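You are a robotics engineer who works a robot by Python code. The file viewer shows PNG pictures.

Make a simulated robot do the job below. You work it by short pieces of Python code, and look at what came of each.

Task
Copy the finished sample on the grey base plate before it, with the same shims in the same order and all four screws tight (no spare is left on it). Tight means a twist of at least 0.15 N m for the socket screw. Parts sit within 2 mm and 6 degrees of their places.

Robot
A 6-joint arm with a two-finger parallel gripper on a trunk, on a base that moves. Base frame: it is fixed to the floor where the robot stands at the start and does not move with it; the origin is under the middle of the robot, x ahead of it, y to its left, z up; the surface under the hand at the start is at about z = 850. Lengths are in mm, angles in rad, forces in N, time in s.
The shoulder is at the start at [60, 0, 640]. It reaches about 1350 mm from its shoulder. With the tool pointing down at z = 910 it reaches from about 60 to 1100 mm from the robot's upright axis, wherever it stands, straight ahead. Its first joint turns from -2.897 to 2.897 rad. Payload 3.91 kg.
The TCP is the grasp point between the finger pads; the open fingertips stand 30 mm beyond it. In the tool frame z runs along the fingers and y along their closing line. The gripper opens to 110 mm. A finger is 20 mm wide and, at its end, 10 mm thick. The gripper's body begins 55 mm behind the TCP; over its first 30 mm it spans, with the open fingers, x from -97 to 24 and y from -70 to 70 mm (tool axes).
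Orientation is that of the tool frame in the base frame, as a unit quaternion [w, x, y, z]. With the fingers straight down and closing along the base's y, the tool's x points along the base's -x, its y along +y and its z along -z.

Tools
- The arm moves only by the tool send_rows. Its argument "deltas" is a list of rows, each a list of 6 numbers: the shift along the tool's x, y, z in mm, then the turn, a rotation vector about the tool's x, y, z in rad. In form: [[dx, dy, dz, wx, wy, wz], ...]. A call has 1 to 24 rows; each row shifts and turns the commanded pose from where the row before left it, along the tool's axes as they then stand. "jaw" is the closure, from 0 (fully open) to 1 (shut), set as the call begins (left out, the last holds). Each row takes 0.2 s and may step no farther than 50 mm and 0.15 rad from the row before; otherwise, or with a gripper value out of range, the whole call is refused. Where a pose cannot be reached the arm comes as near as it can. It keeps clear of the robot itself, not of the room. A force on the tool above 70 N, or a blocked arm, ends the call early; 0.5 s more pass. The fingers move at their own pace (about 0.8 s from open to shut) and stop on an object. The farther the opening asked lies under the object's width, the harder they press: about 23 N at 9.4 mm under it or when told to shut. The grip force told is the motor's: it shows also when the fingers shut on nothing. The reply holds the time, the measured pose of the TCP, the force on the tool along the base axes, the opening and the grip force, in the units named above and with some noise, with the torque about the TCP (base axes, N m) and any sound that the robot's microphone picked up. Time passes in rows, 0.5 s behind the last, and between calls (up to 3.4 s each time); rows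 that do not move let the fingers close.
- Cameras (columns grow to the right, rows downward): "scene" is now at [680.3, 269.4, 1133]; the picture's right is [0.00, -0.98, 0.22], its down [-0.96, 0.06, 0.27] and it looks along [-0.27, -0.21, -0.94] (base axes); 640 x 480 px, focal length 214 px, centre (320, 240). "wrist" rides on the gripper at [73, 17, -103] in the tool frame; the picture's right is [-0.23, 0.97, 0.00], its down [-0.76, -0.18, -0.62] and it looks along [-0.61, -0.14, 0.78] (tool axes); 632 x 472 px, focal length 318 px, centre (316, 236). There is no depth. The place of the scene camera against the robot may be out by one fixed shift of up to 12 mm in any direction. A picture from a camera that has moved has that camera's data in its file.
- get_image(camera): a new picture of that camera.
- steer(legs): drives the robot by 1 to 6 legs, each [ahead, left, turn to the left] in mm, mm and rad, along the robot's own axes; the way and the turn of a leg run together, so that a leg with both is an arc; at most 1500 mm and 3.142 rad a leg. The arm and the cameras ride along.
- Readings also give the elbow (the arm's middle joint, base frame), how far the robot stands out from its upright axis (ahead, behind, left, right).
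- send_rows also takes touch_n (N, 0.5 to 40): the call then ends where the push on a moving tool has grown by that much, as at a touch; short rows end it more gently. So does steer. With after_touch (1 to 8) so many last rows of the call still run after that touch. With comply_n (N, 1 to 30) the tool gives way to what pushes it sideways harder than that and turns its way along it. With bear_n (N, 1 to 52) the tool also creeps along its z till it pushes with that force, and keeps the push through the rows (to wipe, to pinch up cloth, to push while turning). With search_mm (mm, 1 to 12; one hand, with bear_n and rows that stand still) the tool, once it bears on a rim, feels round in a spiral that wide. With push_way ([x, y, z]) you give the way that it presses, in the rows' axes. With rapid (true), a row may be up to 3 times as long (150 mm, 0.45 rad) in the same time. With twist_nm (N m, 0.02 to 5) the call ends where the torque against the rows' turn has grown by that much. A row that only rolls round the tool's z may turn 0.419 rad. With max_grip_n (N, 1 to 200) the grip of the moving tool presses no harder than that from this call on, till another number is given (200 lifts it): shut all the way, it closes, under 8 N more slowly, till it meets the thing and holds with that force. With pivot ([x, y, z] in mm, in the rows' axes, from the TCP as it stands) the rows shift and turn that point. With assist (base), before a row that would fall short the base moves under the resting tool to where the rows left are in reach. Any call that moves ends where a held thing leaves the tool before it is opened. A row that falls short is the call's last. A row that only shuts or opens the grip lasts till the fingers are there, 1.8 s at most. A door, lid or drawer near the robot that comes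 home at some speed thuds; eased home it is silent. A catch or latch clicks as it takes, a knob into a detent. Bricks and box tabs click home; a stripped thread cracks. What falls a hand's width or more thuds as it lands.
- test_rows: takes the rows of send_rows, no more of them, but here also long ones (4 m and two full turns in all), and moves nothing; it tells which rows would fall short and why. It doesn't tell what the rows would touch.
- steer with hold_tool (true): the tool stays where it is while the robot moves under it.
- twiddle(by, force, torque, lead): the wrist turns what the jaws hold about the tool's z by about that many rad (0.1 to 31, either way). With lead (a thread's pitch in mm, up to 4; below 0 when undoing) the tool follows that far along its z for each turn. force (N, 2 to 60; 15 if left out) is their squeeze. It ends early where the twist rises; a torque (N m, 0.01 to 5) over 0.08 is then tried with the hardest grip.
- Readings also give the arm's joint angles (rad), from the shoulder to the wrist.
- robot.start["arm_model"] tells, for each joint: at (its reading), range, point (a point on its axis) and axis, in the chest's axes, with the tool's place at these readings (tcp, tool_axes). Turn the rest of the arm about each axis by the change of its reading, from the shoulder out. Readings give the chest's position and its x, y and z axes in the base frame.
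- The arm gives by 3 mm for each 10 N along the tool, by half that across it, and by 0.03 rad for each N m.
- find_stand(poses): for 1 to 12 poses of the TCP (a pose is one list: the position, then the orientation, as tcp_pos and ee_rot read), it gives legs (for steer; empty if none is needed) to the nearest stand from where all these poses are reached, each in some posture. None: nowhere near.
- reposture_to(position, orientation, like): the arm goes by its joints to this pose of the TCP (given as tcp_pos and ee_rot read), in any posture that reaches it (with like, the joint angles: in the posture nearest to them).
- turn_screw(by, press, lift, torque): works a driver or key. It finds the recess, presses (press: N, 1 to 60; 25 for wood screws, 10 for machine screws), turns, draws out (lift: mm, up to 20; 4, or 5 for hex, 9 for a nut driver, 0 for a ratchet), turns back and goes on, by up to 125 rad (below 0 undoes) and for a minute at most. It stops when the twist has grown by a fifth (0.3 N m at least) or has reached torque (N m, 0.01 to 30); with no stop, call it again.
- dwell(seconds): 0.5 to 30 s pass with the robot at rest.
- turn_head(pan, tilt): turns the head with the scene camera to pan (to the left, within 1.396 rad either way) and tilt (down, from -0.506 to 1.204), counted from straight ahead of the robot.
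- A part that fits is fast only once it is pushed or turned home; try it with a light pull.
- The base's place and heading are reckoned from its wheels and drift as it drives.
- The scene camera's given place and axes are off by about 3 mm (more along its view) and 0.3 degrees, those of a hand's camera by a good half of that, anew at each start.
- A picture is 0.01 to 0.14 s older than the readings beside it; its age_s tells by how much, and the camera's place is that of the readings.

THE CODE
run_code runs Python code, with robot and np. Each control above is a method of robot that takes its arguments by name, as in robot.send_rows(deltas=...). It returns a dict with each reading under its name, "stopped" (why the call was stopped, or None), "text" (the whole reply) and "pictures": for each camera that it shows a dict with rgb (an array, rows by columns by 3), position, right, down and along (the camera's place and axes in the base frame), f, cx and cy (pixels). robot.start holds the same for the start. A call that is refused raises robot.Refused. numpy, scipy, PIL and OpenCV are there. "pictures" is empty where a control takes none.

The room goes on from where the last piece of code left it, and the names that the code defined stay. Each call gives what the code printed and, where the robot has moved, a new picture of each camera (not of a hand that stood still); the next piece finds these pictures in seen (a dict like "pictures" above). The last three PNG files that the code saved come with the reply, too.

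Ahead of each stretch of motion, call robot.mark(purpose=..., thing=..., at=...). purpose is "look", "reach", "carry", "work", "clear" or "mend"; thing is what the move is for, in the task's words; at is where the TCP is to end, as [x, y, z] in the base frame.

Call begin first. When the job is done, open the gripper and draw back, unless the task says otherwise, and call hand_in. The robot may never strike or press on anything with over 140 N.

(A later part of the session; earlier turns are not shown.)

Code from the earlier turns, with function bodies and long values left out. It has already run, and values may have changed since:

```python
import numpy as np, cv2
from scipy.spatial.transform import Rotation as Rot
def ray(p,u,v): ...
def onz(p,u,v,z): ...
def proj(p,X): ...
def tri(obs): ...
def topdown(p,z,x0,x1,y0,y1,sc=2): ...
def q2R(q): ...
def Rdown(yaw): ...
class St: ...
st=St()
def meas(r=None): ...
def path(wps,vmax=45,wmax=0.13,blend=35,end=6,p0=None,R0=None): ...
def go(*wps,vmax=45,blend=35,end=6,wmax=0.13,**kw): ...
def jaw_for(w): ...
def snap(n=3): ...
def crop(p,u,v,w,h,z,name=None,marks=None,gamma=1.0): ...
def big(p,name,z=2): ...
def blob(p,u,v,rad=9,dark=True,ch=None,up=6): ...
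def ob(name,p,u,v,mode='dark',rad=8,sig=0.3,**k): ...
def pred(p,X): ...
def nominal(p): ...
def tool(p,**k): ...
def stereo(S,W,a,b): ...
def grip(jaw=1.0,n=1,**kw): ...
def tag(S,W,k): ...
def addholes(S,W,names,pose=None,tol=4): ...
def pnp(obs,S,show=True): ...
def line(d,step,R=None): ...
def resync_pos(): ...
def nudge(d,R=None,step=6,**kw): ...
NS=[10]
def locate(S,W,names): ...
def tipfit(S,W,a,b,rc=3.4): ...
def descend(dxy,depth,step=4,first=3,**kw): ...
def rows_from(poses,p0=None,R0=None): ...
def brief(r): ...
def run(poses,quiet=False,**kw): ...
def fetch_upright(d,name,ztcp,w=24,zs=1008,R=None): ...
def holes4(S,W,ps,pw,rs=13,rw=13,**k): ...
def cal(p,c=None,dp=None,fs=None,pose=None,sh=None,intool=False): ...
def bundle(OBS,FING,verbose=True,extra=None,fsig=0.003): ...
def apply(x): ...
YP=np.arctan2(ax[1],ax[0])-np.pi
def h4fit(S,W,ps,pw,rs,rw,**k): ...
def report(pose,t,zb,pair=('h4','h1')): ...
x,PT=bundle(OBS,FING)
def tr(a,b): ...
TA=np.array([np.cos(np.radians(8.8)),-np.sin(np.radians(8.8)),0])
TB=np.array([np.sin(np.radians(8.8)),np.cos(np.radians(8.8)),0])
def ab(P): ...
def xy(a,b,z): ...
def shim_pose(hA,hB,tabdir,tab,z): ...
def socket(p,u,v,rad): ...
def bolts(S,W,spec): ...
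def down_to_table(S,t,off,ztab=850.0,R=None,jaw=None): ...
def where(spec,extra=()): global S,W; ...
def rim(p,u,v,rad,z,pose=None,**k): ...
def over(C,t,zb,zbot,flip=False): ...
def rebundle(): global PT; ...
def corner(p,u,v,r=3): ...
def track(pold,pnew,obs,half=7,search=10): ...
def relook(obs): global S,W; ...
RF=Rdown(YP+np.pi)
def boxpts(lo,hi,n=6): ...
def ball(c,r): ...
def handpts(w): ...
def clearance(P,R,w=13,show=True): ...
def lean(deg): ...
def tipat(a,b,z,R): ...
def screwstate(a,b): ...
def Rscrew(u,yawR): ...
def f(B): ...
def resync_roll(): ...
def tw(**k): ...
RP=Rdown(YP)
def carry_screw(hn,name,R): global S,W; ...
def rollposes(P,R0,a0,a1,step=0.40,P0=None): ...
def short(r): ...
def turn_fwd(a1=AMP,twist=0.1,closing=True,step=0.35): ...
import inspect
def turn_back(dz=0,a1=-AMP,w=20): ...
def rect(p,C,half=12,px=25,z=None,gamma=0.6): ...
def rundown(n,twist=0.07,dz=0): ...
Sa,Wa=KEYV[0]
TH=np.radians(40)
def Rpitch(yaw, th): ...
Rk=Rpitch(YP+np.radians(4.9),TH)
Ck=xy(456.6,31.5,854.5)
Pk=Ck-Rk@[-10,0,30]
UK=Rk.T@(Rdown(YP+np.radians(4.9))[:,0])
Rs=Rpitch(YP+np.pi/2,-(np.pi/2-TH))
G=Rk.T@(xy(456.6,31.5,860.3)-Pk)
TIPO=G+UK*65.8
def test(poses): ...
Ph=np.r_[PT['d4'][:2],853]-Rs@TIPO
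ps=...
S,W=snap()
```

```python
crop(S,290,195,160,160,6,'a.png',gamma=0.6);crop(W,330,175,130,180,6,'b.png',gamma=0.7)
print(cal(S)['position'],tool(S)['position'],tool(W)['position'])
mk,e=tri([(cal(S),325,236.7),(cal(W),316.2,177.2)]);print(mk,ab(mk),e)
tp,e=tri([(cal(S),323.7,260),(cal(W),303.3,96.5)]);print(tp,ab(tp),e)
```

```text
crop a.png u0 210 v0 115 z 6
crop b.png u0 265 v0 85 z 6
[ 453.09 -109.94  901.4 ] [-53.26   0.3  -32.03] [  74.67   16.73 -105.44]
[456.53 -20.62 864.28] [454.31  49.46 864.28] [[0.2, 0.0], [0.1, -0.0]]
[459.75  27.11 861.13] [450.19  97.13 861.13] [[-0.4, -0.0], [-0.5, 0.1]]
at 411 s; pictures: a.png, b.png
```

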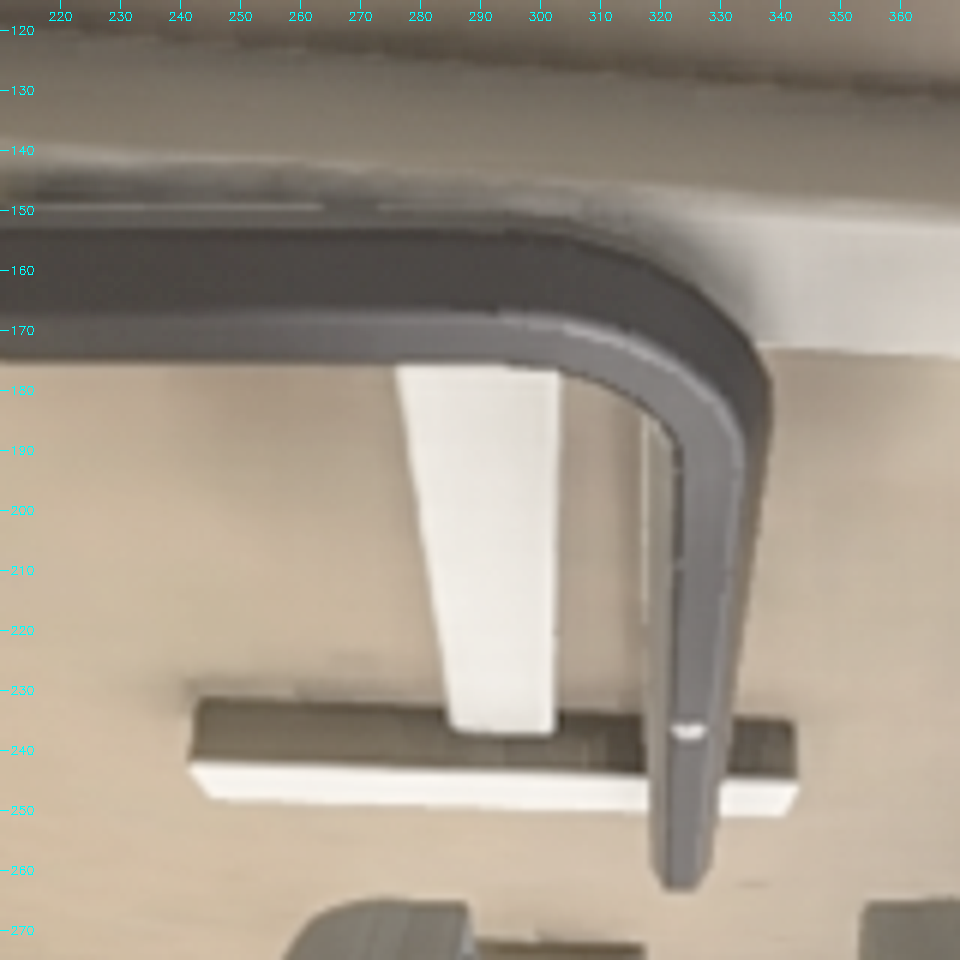

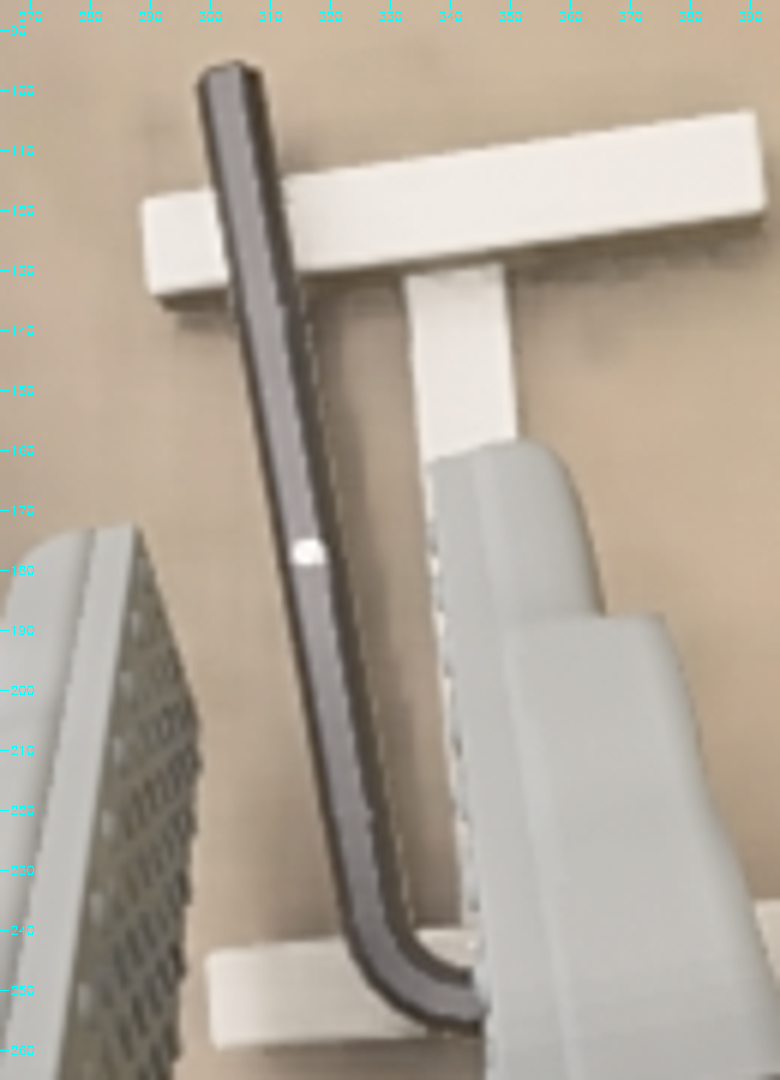

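```python
Pk2=xy(455.85,31.5,855.3)-Rk@[-10,0,30];p=meas()[0];print(Pk2-p)
d=Pk2-p
descend(d[:2]*0.6,-d[2]-0.8,step=5,first=5,touch_n=4)
print(Pk2-meas()[0])
S,W=snap();NS[0]+=1;tag(S,W,NS[0])
crop(S,310,250,200,160,5,'a.png',gamma=0.6);crop(W,330,160,130,180,5,'b.png',gamma=0.7);
```

```text
[ -2.09  -1.61 -26.09]
t 412.5 tcp [455.7 -50.7 885.8] yaw -93.57 zaxis [0.041, 0.6398, -0.7675] F [-0.2, -0.4, 0.3] T [-0.02, -0.02, 0.0] w 21.5 g 0.1 stop: None
   err [1.7  0.58 2.18] [-0.0023, -0.0014, 0.0056]
[-1.19  0.49 -1.09]
crop a.png u0 210 v0 170 z 5
crop b.png u0 265 v0 70 z 5
at 412 s; pictures: scene, wrist, a.png, b.png
```

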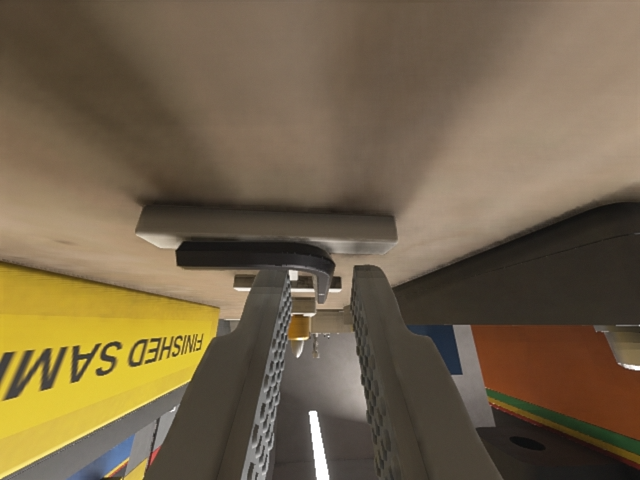

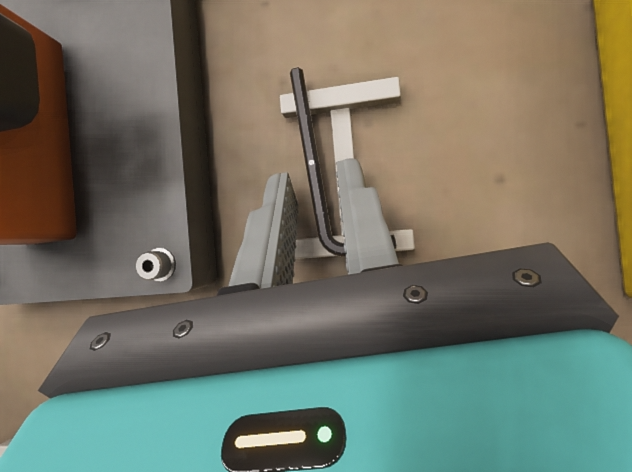

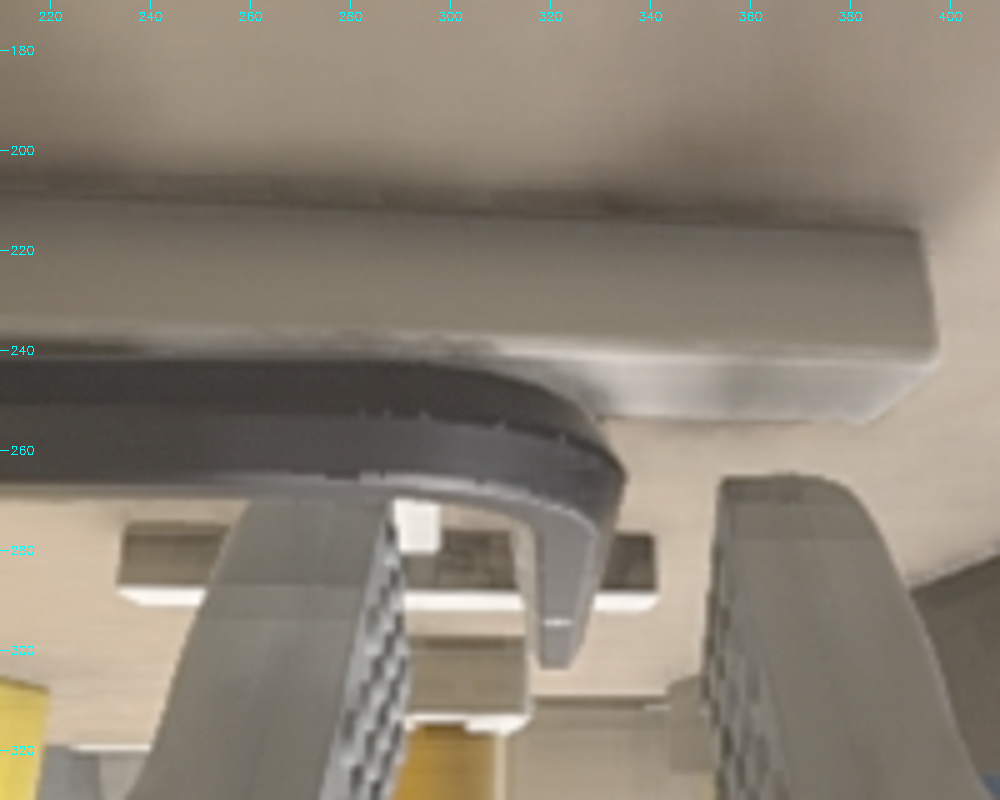

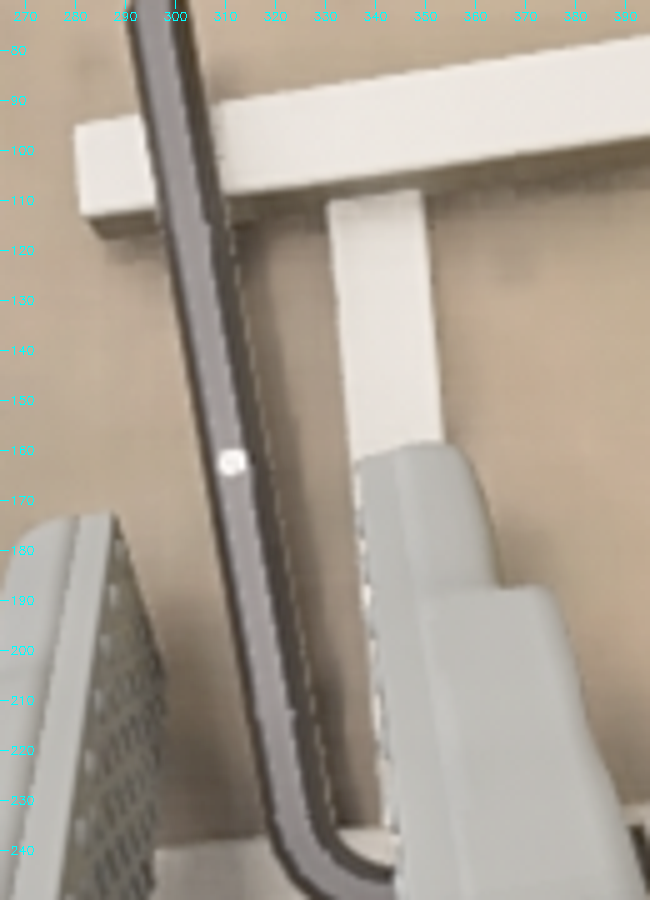

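```python
mk_t,e=tri([(tool(S),321.5,294.3),(tool(W),311.4,162.4)]);print(mk_t,e)
down_t=meas()[1].T@[0,0,-1]
print('corner below axis',(np.array([-10,0,30])-mk_t)@down_t-3)
o,d=ray(tool(S),365,265.3);print(o+d*(-10-o[0])/d[0],o+d*(30-o[2])/d[2])
sp,e=tri([(cal(S),297.7,280.3),(cal(W),331,110.2)]);print('spine',sp,e)
print(ab(meas()[0]+meas()[1]@[-10,0,30]))
```

```text
[ 9.4  -0.22 35.58] [[0.2, 0.0], [0.1, -0.0]]
corner below axis 5.149655674711301
[-10.   -15.16  28.97] [ -9.27 -15.43  30.  ]
spine [472.29   5.62 853.43] [[-0.2, -0.0], [-0.3, 0.0]]
[457.08  31.13 856.36]
at 412 s; pictures: none, as the robot has not moved
```

```python
nudge([0,0,-2.2],step=1.2,touch_n=3)
grip(1.0)
KEY_PICK=meas()
robot.mark(purpose="carry",thing="hex key, to a free hole of the holder",at=[float(x) for x in Ph])
run(line([0,0,24],6))
S,W=snap();NS[0]+=1;tag(S,W,NS[0])
crop(S,280,270,240,160,4,'a.png',gamma=0.6);crop(W,330,160,150,200,5,'b.png',gamma=0.7);
```

```text
t 413.0 tcp [454.7 -49.9 883.8] yaw -93.59 zaxis [0.0423, 0.6387, -0.7683] F [-0.4, 0.3, -0.7] T [0.03, -0.01, -0.01] w 21.5 g 0.1 stop: None
   err [0.7  1.38 2.38] [-0.0037, -0.0026, 0.0051]
t 413.6 tcp [455.  -49.7 885.1] yaw -93.72 zaxis [0.042, 0.6397, -0.7675] F [0.1, 0.4, 0.0] T [0.0, 0.0, 0.01] w 6.4 g 23.5 stop: None
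   >> mean force: [0.22, -0.13, 0.17]
   err [1.   1.58 3.68] [-0.0023, -0.0004, 0.003]
t 414.8 tcp [455.1 -50.9 906.5] yaw -93.72 zaxis [0.042, 0.6397, -0.7675] F [-0.9, -0.1, -0.1] T [-0.03, -0.01, 0.04] w 6.4 g 22.7 stop: None
   err [1.1  0.38 1.08] [-0.0023, -0.0004, 0.003]
crop a.png u0 160 v0 190 z 4
crop b.png u0 255 v0 60 z 5
at 415 s; pictures: scene, wrist, a.png, b.png
```

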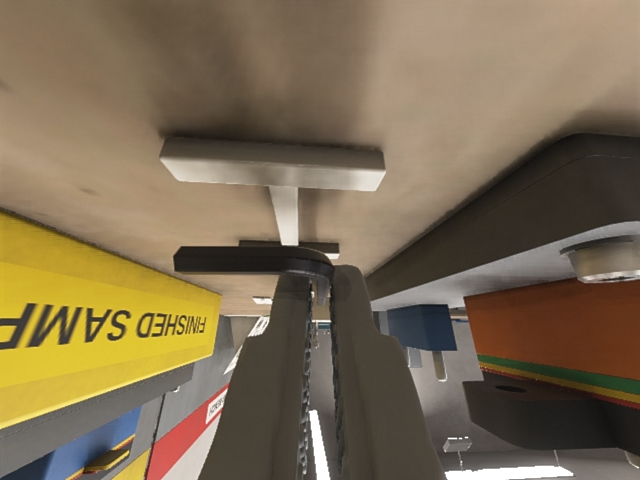

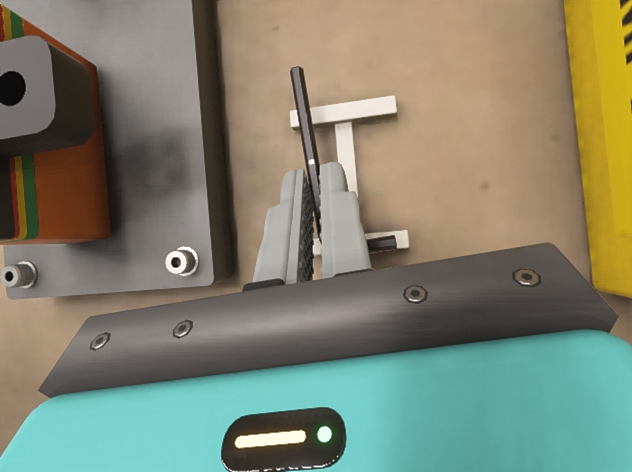

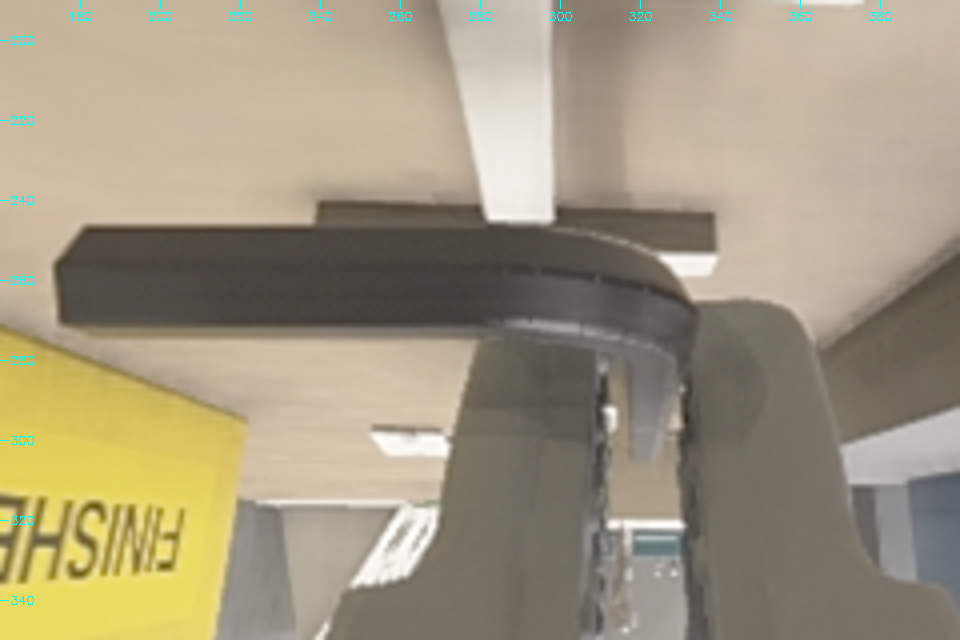

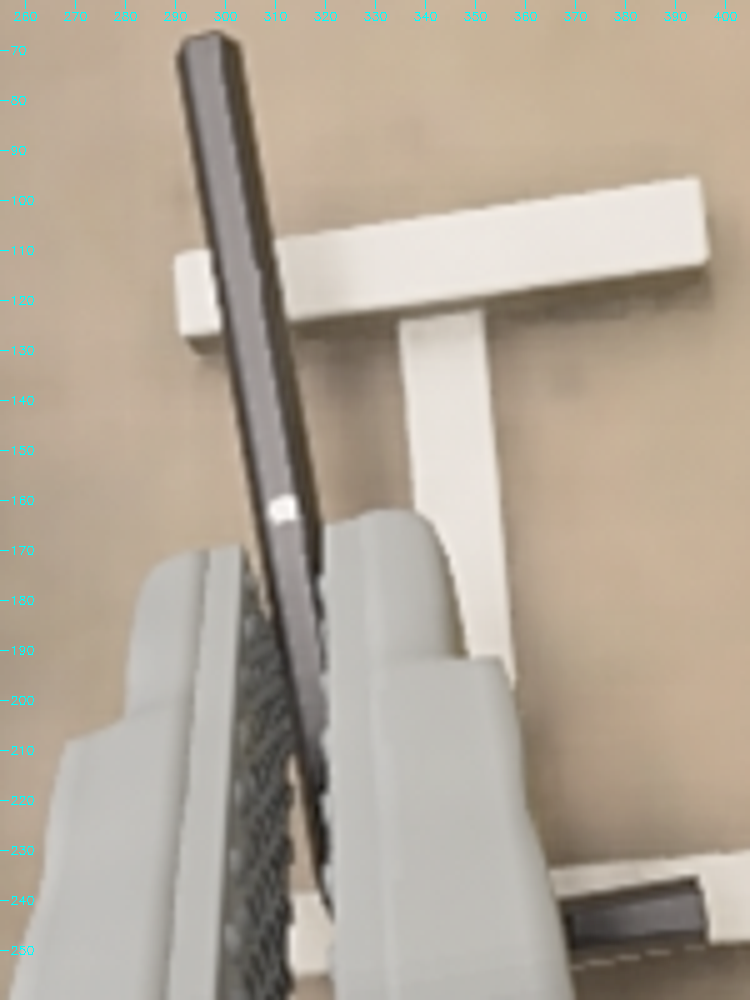

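```python
te,e=tri([(tool(S),320.3,305.0),(tool(W),296.3,66.3)]);print(te,e)
mk_t,e=tri([(tool(S),320.3,295),(tool(W),311.7,161.5)]);print(mk_t,e)
up_t=Rk.T@[0,0,1.]
ktip=te-3*up_t;print('tip',ktip,'dir',(te-mk_t)/np.linalg.norm(te-mk_t),UK)
HOLE=np.r_[PT['d4'][:2],890.]
Pho=HOLE+[0,0,12]-Rs@ktip
def slerpR(A,B,t): return A@Rot.from_rotvec(t*Rot.from_matrix(A.T@B).as_rotvec()).as_matrix()
ps=path([([st.cp[0],st.cp[1],1000],slerpR(Rk,Rs,0.08)),([Pho[0],Pho[1],1045],Rs),(Pho,Rs)],vmax=40,blend=45,wmax=0.12)
def minz(ps,extra):
    for P,R in ps[::2]:
        print(np.round(ab(P)),'tip',np.round(ab(P+R@extra)),{k:int((P+v@R.T)[:,2].min()) for k,v in handpts(10).items()},clearance(P,R,10,False))
minz(ps,ktip);test(ps[:24])
```

```text
[45.96  0.57 65.6 ] [[-0.3, -0.0], [-0.4, 0.1]]
[ 9.81  0.15 35.59] [[0.4, 0.1], [0.4, -0.1]]
tip [44.03  0.57 67.9 ] dir [0.77 0.01 0.64] [0.77 0.   0.64]
[457.  19. 917.] tip [450.  96. 893.] {'body': 943, 'fingers': 887, 'cam': 1016, 'head': 913, 'wrist': 1008} (('body', 'plinth'), 72.3)
[455.  23. 981.] tip [445.  97. 950.] {'body': 1008, 'fingers': 949, 'cam': 1081, 'head': 988, 'wrist': 1082} (('body', 'plate'), 99.3)
[ 444.   62. 1005.] tip [430. 130. 963.] {'body': 1033, 'fingers': 971, 'cam': 1103, 'head': 1030, 'wrist': 1120} (('body', 'stackO'), 112.1)
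[ 431.  108. 1011.] tip [415. 167. 958.] {'body': 1041, 'fingers': 976, 'cam': 1101, 'head': 1053, 'wrist': 1134} (('head', 'stackO'), 123.5)
[ 417.  153. 1017.] tip [403. 202. 954.] {'body': 1050, 'fingers': 982, 'cam': 1095, 'head': 1075, 'wrist': 1143} (('head', 'stackO'), 145.7)
[ 404.  198. 1023.] tip [393. 237. 952.] {'body': 1052, 'fingers': 987, 'cam': 1085, 'head': 1093, 'wrist': 1146} (('fingers', 'plinth'), 169.9)
[ 391.  244. 1028.] tip [386. 272. 952.] {'body': 1053, 'fingers': 993, 'cam': 1072, 'head': 1108, 'wrist': 1144} (('fingers', 'plinth'), 183.7)
[ 378.  289. 1034.] tip [381. 307. 955.] {'body': 1054, 'fingers': 1000, 'cam': 1057, 'head': 1119, 'wrist': 1136} (('fingers', 'plinth'), 198.2)
[ 364.  334. 1040.] tip [378. 342. 960.] {'body': 1057, 'fingers': 1008, 'cam': 1041, 'head': 1125, 'wrist': 1124} (('fingers', 'plinth'), 213.8)
[ 352.  376. 1027.] tip [375. 377. 949.] {'body': 1043, 'fingers': 999, 'cam': 1009, 'head': 1109, 'wrist': 1091} (('fingers', 'plinth'), 222.5)
[352. 377. 985.] tip [375. 378. 908.] {'body': 1001, 'fingers': 958, 'cam': 966, 'head': 1067, 'wrist': 1049} (('fingers', 'plinth'), 212.7)
every row is in reach
at 415 s; pictures: scene, wrist
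```

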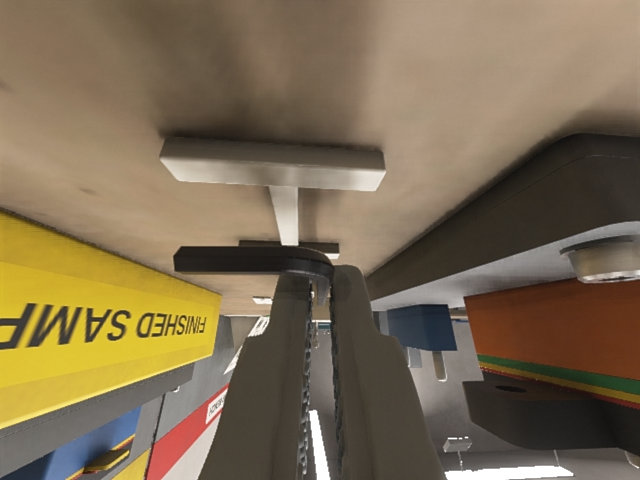

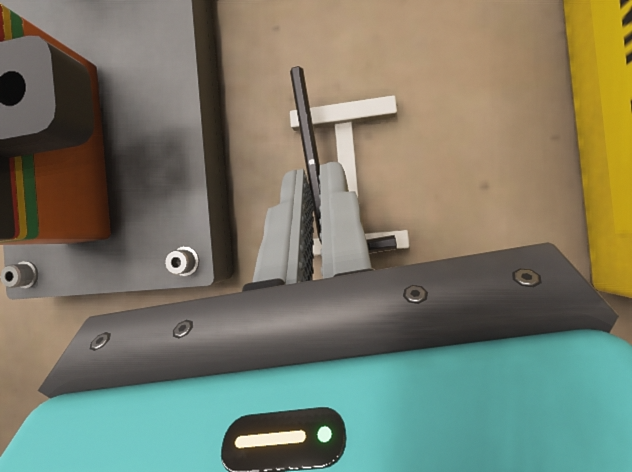

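```python
run(ps)
S,W=snap();NS[0]+=1;tag(S,W,NS[0]);print(st.last['joint angles'])
mS=proj(cal(S),[HOLE,meas()[0]+meas()[1]@ktip]);mW=proj(cal(W),[HOLE,meas()[0]+meas()[1]@ktip]);print(mS,mW)
crop(S,320,300,60,60,14,'a.png',gamma=0.7,marks=mS);crop(W,*mW.mean(0),80,80,12,'b.png',gamma=0.8,marks=mW);
```

```text
t 419.9 tcp [403.4 320.7 980. ] yaw -8.41 zaxis [0.7582, -0.1135, -0.642] F [-0.5, -0.2, 0.3] T [0.02, 0.02, 0.01] w 6.4 g 23.2 stop: None
   err [-1.9   1.53  0.62] [-0.0023, -0.0007, 0.0066]
[-1.072, -0.328, 0.0, 2.173, -0.923, 1.131, 1.564]
[[326.7  305.37]
 [325.42 307.02]] [[291.25  48.05]
 [297.12  69.67]]
crop a.png u0 290 v0 270 z 14
crop b.png u0 254 v0 19 z 12
at 420 s; pictures: scene, wrist, a.png, b.png
```

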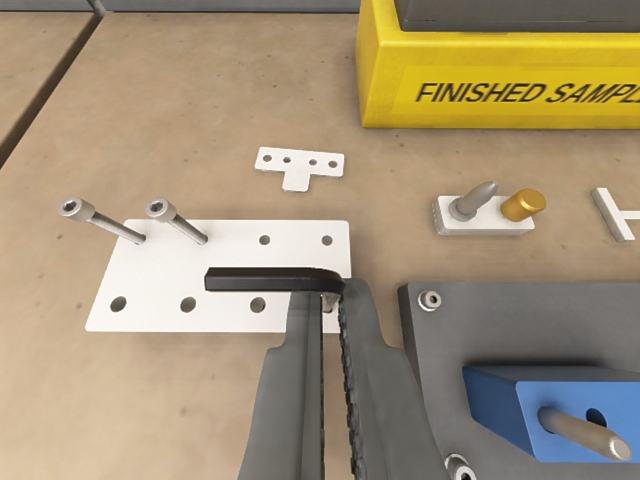

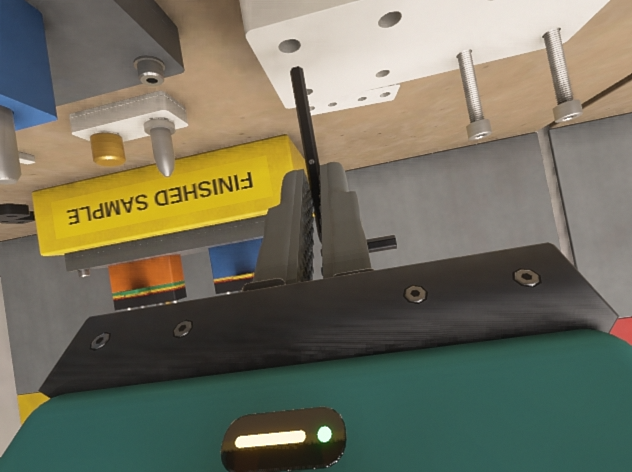

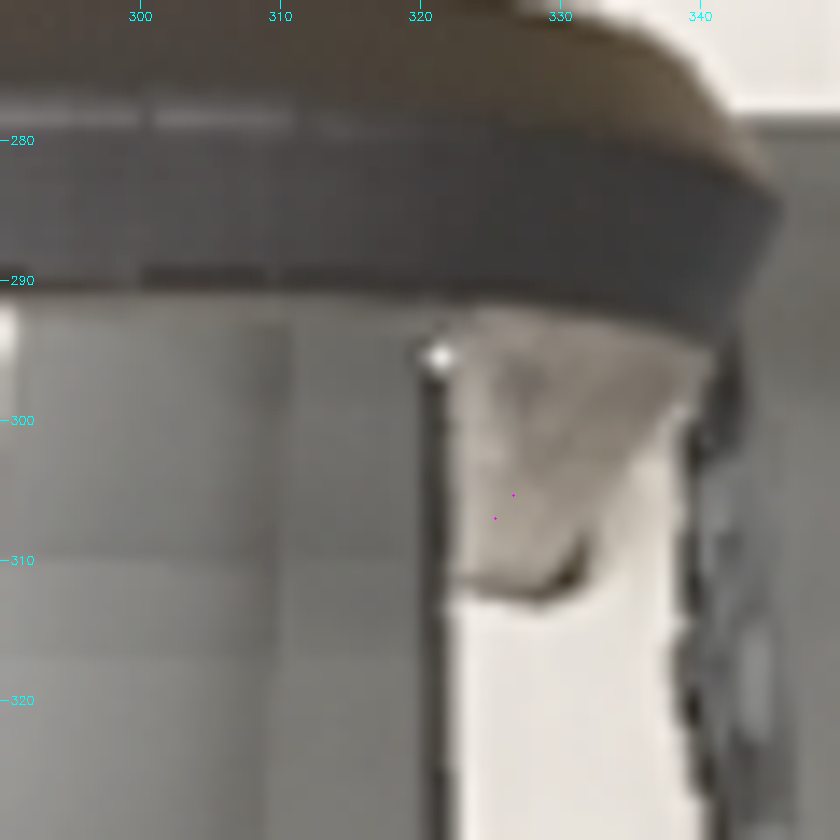

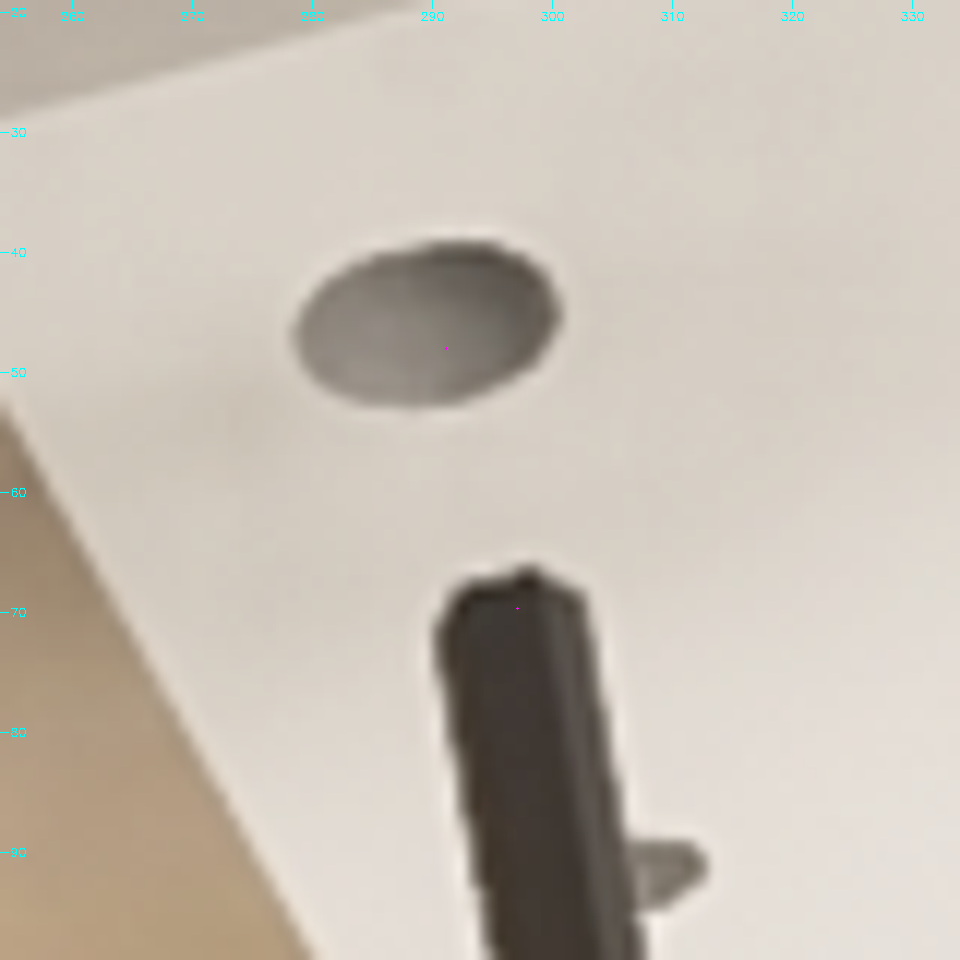

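```python
obs={}
for nm,us,uw in [('d3',(258,305),(389,19)),('s4',(327,240),None),('s3',(264,240),(382,73)),('d2',(188,305),None),('d1',(118,304),None)]:
    bs=blob(S,*us,rad=12); X=onz(cal(S),bs[0],bs[1],890); 
    print(nm,'S',X,X[:2]-PT[nm][:2],'dia',bs[2]*((X-cal(S)['position'])@cal(S)['along'])/cal(S)['f'])
    if uw:
        bw=blob(W,*uw,rad=15);print('   tri',tri([(cal(S),bs[0],bs[1]),(cal(W),bw[0],bw[1])]))
bw=blob(W,289.6,46,rad=15);print(bw,onz(cal(W),bw[0],bw[1],890),onz(cal(W),bw[0],bw[1],889))
print('tip',meas()[0]+meas()[1]@ktip)
```

```text
d3 S [436.18 364.57 890.  ] [-0.21 -0.71] dia [11.62 10.53]
   tri (array([436.33, 364.95, 888.85]), [[-0.1, 0.0], [-0.2, 0.0]])
s4 S [477.65 307.97 890.  ] [-0.84 -0.32] dia [8.56 8.05]
s3 S [485.32 357.12 890.  ] [-0.78 -0.57] dia [8.67 7.72]
   tri (array([485.81, 357.47, 888.91]), [[-0.1, -0.0], [-0.2, 0.0]])
d2 S [443.69 413.69 890.  ] [-0.23 -0.99] dia [12.15  9.76]
d1 S [451.29 462.84 890.  ] [-0.15 -1.03] dia [12.95  9.09]
(np.float64(289.8174266216897), np.float64(46.04366833391493), array([22.5 , 13.53])) [426.98 316.06 890.  ] [428.46 315.66 889.  ]
tip [426.99 317.62 902.64]
at 420 s; pictures: none, as the robot has not moved
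```

```python
HOLE=np.array([428.6,315.7,889.0])
tipw=meas()[0]+meas()[1]@ktip;e=HOLE[:2]-tipw[:2];print(e)
descend(e*0.8,56,step=4,first=4,touch_n=3)
print('tip',meas()[0]+meas()[1]@ktip)
```

```text
[ 1.61 -1.92]
t 423.2 tcp [405.6 319.2 930.7] yaw -8.46 zaxis [0.7581, -0.1153, -0.6419] F [-0.2, -0.4, 1.0] T [-0.04, 0.01, 0.0] w 6.4 g 23.0 stop: stopped in row 14: the force on the tool changed by as much as was asked; the commanded pose now lies on the row's line, as far along as the tool got
   err [0. 0. 0.] [-0.0041, -0.0005, 0.0058]
tip [429.18 315.96 853.35]
at 423 s; pictures: scene, wrist
```

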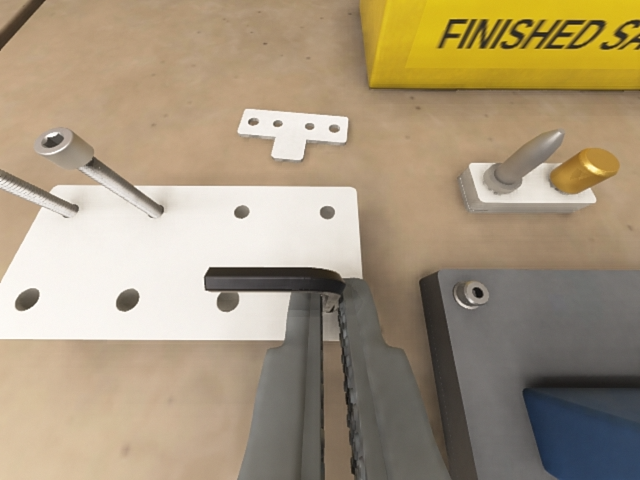

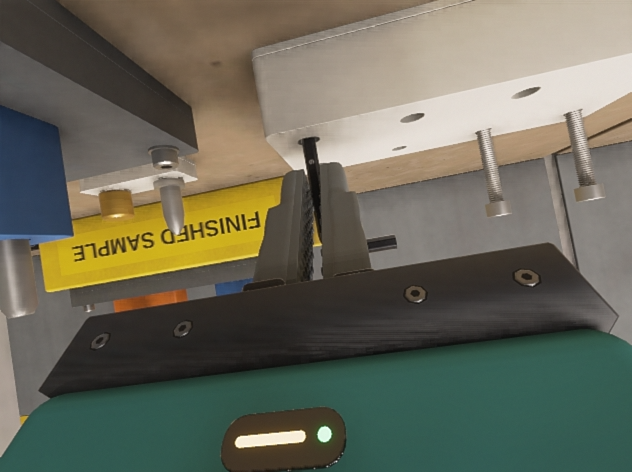

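```python
KEY_STAND=meas()
def leanR(deg,R0,side=0): return Rot.from_rotvec(-np.radians(deg)*TB).as_matrix()@Rot.from_rotvec(np.radians(side)*TA).as_matrix()@R0
tip=np.array([0,0,96.])
for nm,R0 in(('RP',RP),('RF',RF)):
    for dg in(6,7,8,9,10,11,12):
        R=leanR(dg,R0);print(nm,dg,clearance(tipat(820.5,75,850,R),R,7,False),clearance(tipat(820.5,75,862,R),R,7,False),clearance(tipat(812,20,850,R),R,7,False),clearance(tipat(801,-94,850,R),R,7,False))
R=leanR(9,RP);clearance(tipat(820.5,75,850,R),R,7)
R=leanR(9,RF);clearance(tipat(820.5,75,850,R),R,7)
```

```text
RP 6 (('body', 'wall'), 0.0) (('body', 'wall'), 0.0) (('body', 'wall'), 7.1) (('body', 'wall'), 18.1)
RP 7 (('body', 'wall'), 1.3) (('body', 'wall'), 1.3) (('body', 'wall'), 9.8) (('body', 'wall'), 20.8)
RP 8 (('body', 'wall'), 4.1) (('body', 'wall'), 4.1) (('body', 'armO'), 11.7) (('body', 'wall'), 23.6)
RP 9 (('body', 'wall'), 6.8) (('body', 'wall'), 6.8) (('body', 'armO'), 8.5) (('body', 'wall'), 26.3)
RP 10 (('body', 'wall'), 9.6) (('body', 'wall'), 9.6) (('body', 'armO'), 5.6) (('body', 'wall'), 29.1)
RP 11 (('body', 'armO'), 9.3) (('body', 'armO'), 11.5) (('body', 'armO'), 4.1) (('body', 'wall'), 31.8)
RP 12 (('body', 'armO'), 6.0) (('body', 'armO'), 8.1) (('body', 'armO'), 4.0) (('body', 'wall'), 34.6)
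RF 6 (('body', 'wall'), 0.0) (('body', 'wall'), 0.0) (('body', 'wall'), 7.1) (('body', 'wall'), 18.1)
RF 7 (('body', 'wall'), 1.3) (('body', 'wall'), 1.3) (('body', 'wall'), 9.8) (('body', 'wall'), 20.8)
RF 8 (('body', 'wall'), 4.1) (('body', 'wall'), 4.1) (('body', 'armO'), 11.7) (('body', 'wall'), 23.6)
RF 9 (('body', 'wall'), 6.8) (('body', 'wall'), 6.8) (('body', 'armO'), 8.5) (('body', 'wall'), 26.3)
RF 10 (('body', 'wall'), 9.6) (('body', 'wall'), 9.6) (('body', 'armO'), 5.6) (('body', 'wall'), 29.1)
RF 11 (('body', 'armO'), 9.3) (('body', 'armO'), 11.5) (('body', 'armO'), 4.1) (('body', 'wall'), 31.8)
RF 12 (('body', 'armO'), 6.0) (('body', 'armO'), 8.1) (('body', 'armO'), 4.0) (('body', 'wall'), 34.6)
[(('body', 'wall'), 6.8), (('body', 'plate'), 15.8), (('body', 'armO'), 15.8), (('wrist', 'wall'), 17.6)]
[(('body', 'wall'), 6.8), (('body', 'plate'), 15.8), (('body', 'armO'), 15.8), (('wrist', 'wall'), 17.8)]
at 423 s; pictures: none, as the robot has not moved
```

```python
for sd in(0,10,15,20,25):
    for dg in(10,12,14,16):
        R=leanR(dg,RP,sd)
        print(sd,dg,np.round(ab(tipat(820.5,75,850,R))),clearance(tipat(820.5,75,850,R),R,7,False),clearance(tipat(820.5,75,865,R),R,7,False),clearance(tipat(818,20,850,R),R,7,False),clearance(tipat(805,-50,850,R),R,7,False))
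```

```text
0 10 [804.  75. 945.] (('body', 'wall'), 9.6) (('body', 'wall'), 9.6) (('body', 'armO'), 10.7) (('fingers', 'plinth'), 20.7)
0 12 [801.  75. 944.] (('body', 'armO'), 6.0) (('body', 'armO'), 8.7) (('body', 'armO'), 5.4) (('fingers', 'plinth'), 18.8)
0 14 [797.  75. 943.] (('body', 'armO'), 0.0) (('body', 'gold'), 2.8) (('body', 'armO'), 4.0) (('fingers', 'plinth'), 17.3)
0 16 [794.  75. 942.] (('body', 'armO'), 0.0) (('body', 'armO'), 0.0) (('body', 'armO'), 4.0) (('fingers', 'plinth'), 16.3)
10 10 [804.  58. 943.] (('body', 'plate'), 7.8) (('body', 'wall'), 8.4) (('body', 'wall'), 10.9) (('body', 'wall'), 23.9)
10 12 [801.  58. 942.] (('body', 'plate'), 4.6) (('body', 'armO'), 8.6) (('body', 'plate'), 8.8) (('body', 'wall'), 29.2)
10 14 [798.  58. 942.] (('body', 'armO'), 0.0) (('body', 'armO'), 2.3) (('body', 'plate'), 5.7) (('fingers', 'plinth'), 33.0)
10 16 [794.  58. 941.] (('body', 'plate'), 0.0) (('body', 'armO'), 0.0) (('body', 'plate'), 2.5) (('fingers', 'plinth'), 32.4)
15 10 [804.  50. 941.] (('body', 'plate'), 4.0) (('body', 'wall'), 7.6) (('body', 'wall'), 10.1) (('body', 'wall'), 23.1)
15 12 [801.  50. 941.] (('body', 'plate'), 0.0) (('body', 'armO'), 8.7) (('body', 'plate'), 9.1) (('body', 'wall'), 28.2)
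15 14 [798.  50. 940.] (('body', 'plate'), 0.0) (('body', 'armO'), 2.9) (('body', 'plate'), 6.1) (('body', 'wall'), 33.4)
15 16 [795.  50. 939.] (('body', 'plate'), 0.0) (('body', 'armO'), 0.0) (('body', 'plate'), 2.9) (('body', 'wall'), 38.6)
20 10 [805.  42. 939.] (('body', 'plate'), 3.5) (('body', 'wall'), 6.5) (('body', 'wall'), 9.0) (('body', 'wall'), 22.0)
20 12 [802.  42. 938.] (('body', 'plate'), 0.0) (('body', 'plate'), 8.8) (('body', 'plate'), 10.4) (('body', 'wall'), 26.9)
20 14 [799.  42. 938.] (('body', 'plate'), 0.0) (('body', 'plate'), 5.8) (('body', 'plate'), 7.4) (('body', 'wall'), 31.9)
20 16 [796.  42. 937.] (('body', 'plate'), 0.0) (('body', 'plate'), 2.7) (('body', 'plate'), 4.2) (('body', 'wall'), 36.9)
25 10 [805.  34. 936.] (('body', 'plate'), 3.5) (('body', 'wall'), 5.3) (('body', 'wall'), 7.8) (('body', 'wall'), 20.8)
25 12 [802.  34. 935.] (('body', 'plate'), 0.0) (('body', 'plate'), 4.2) (('body', 'wall'), 12.5) (('body', 'wall'), 25.5)
25 14 [799.  34. 934.] (('body', 'plate'), 0.0) (('body', 'plate'), 1.5) (('body', 'plate'), 13.9) (('body', 'wall'), 30.2)
25 16 [797.  34. 934.] (('body', 'plate'), 0.0) (('body', 'plate'), 0.0) (('body', 'plate'), 13.2) (('body', 'wall'), 35.0)
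at 423 s; pictures: none, as the robot has not moved
```

```python
Rg=Rpitch(YP,np.radians(-6.5))
ktop=np.r_[HOLE[:2]-TB[:2]*2,853]-Rg[:,2]*94
Pg=ktop+Rg[:,2]*(28-30);Phov=Pg-Rg[:,2]*42
robot.mark(purpose="reach",thing="hex key, from behind at its bend",at=[float(x) for x in Pg])
b1=st.cp-Rs[:,2]*34
ps=[(st.cp.copy(),st.cR.copy())]+path([(b1,st.cR),(b1+[8,3,52],slerpR(Rs,Rg,0.3)),(Phov+[0,0,8],Rg),(Phov,Rg)],vmax=40,blend=14,wmax=0.13)
keypts=np.vstack([np.linspace(np.r_[HOLE[:2],890],ktop,30),np.linspace(ktop,ktop+TB*34-[0,0,4],20)])
for P,R in ps[1:]:
    f=P+handpts(24)['fingers']@R.T
    c=(keypts-P)@R
    ins=np.maximum(np.abs(c[:,0])-10,c[:,2]-30).min()
    print(np.round(ab(P)),round(ins,1),end=' | ')
test(ps[:24]);print(len(ps))
```

```text
[343. 377. 938.] 2.1 | [329. 378. 955.] 11.7 | [328. 379. 970.] 19.5 | [330. 380. 983.] 25.2 | [332. 381. 995.] 30.7 | [ 336.  382. 1000.] 31.4 | [ 340.  383. 1002.] 29.9 | [ 344.  384. 1003.] 27.7 | [ 348.  385. 1002.] 25.7 | [ 353.  386. 1002.] 24.1 | [ 357.  387. 1001.] 22.9 | [ 362.  388. 1000.] 22.1 | [366. 389. 999.] 21.6 | [370. 390. 999.] 21.5 | [373. 391. 998.] 21.5 | [375. 391. 996.] 19.6 | [375. 391. 990.] 14.0 | every row is in reach
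18
at 423 s; pictures: scene, wrist
```

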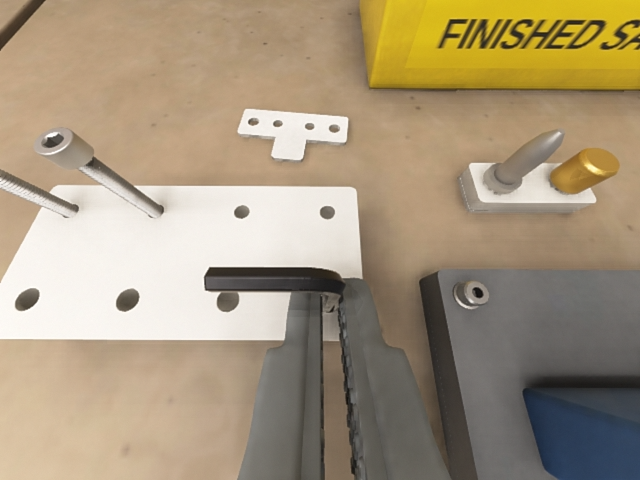

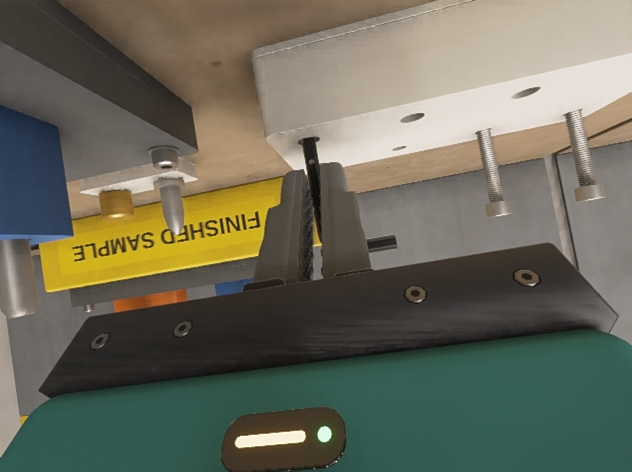

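```python
run(ps,jaw=jaw_for(26))
S,W=snap();NS[0]+=1;tag(S,W,NS[0]);print(st.last['joint angles'])
crop(S,320,230,200,200,5,'a.png',gamma=0.7);crop(W,316,170,200,200,5,'b.png',gamma=0.8);
```

```text
t 428.5 tcp [431.  329.4 991.3] yaw -98.61 zaxis [-0.0173, -0.1176, -0.9929] F [-0.3, -0.2, 0.2] T [0.02, 0.0, -0.03] w 26.4 g 0.0 stop: None
   err [0.32 0.24 1.19] [-0.0057, 0.0004, 0.0031]
[-0.759, -0.138, 0.0, 1.861, -0.075, 1.51, 2.487]
crop a.png u0 220 v0 130 z 5
crop b.png u0 216 v0 70 z 5
at 428 s; pictures: scene, wrist, a.png, b.png
```

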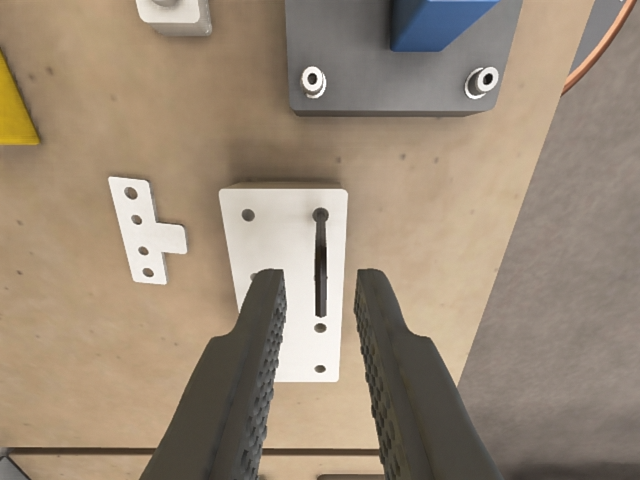

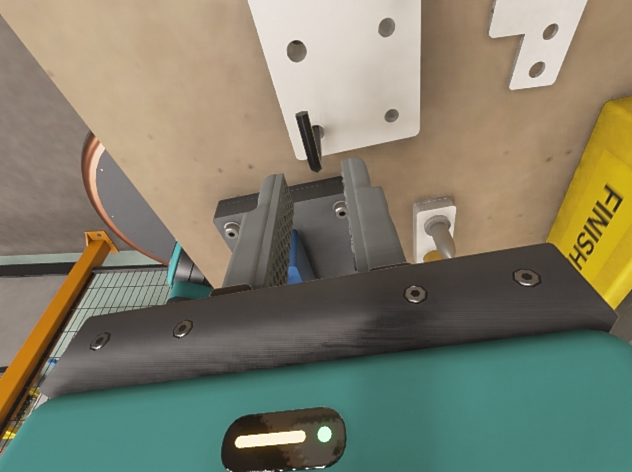

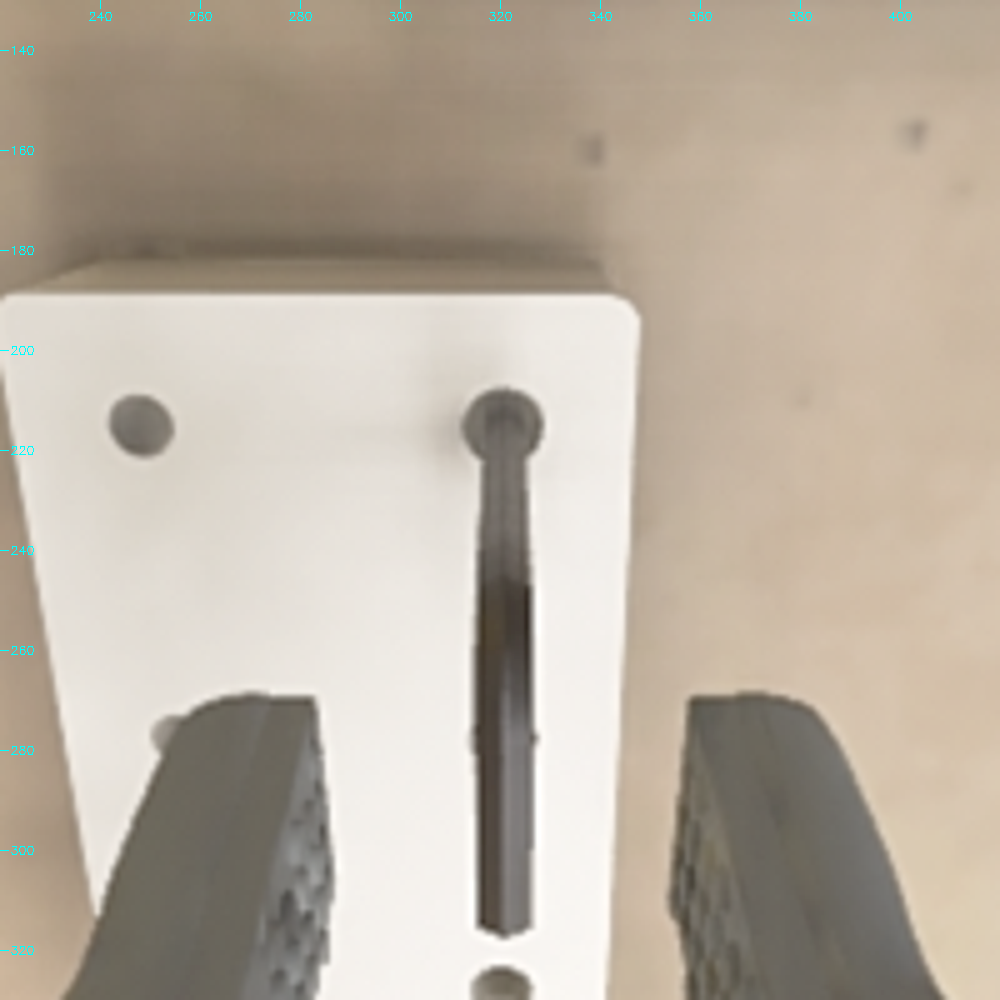

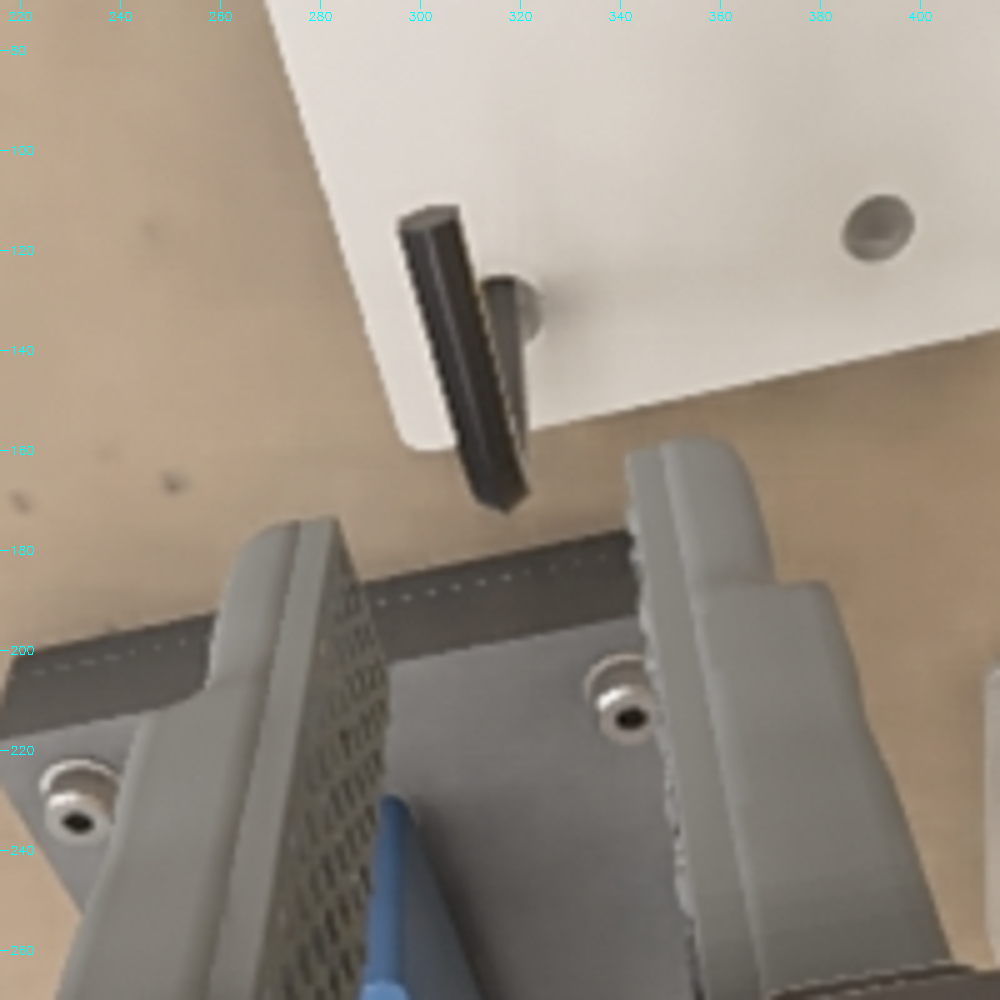

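```python
E,e=tri([(tool(S),320.8,317.4),(tool(W),300.7,116.3)]);print('end',E,e)
Hh,e=tri([(tool(S),320.6,215.0),(tool(W),317.2,132.3)]);print('hole',Hh,e)
P,R=meas();print('world end',ab(P+R@E),'hole',ab(P+R@Hh))
# tangent of the outer bend as the wrist camera sees it
o,d=ray(tool(W),317.3,172.6);print(o,d,o+d*(E[2]+3-o[2])/d[2])
for rb in(6,7.5,9):
    ro=rb+3.46
    # centre (x0+rb, E[2]+ro) lies ro from the ray in the xz plane
    n=np.array([d[2],-d[0]]);n/=np.linalg.norm(n)
    cx=(ro-(E[2]+ro-o[2])*n[1])/n[0]+o[0];print(rb,'x0',cx-rb)
```

```text
end [29.61 -0.27 42.15] [[0.4, 0.1], [0.5, -0.1]]
hole [ -1.66   0.17 103.22] [[-0.4, -0.0], [-0.4, 0.1]]
world end [375.2  415.85 945.93] hole [375.8  377.54 889.  ]
[  74.67   16.73 -105.44] [-0.45 -0.1   0.89] [-1.34  0.21 45.15]
6 x0 -0.0068680322668228655
7.5 x0 -0.5837234501497761
9 x0 -1.1605788680327294
at 428 s; pictures: none, as the robot has not moved
```

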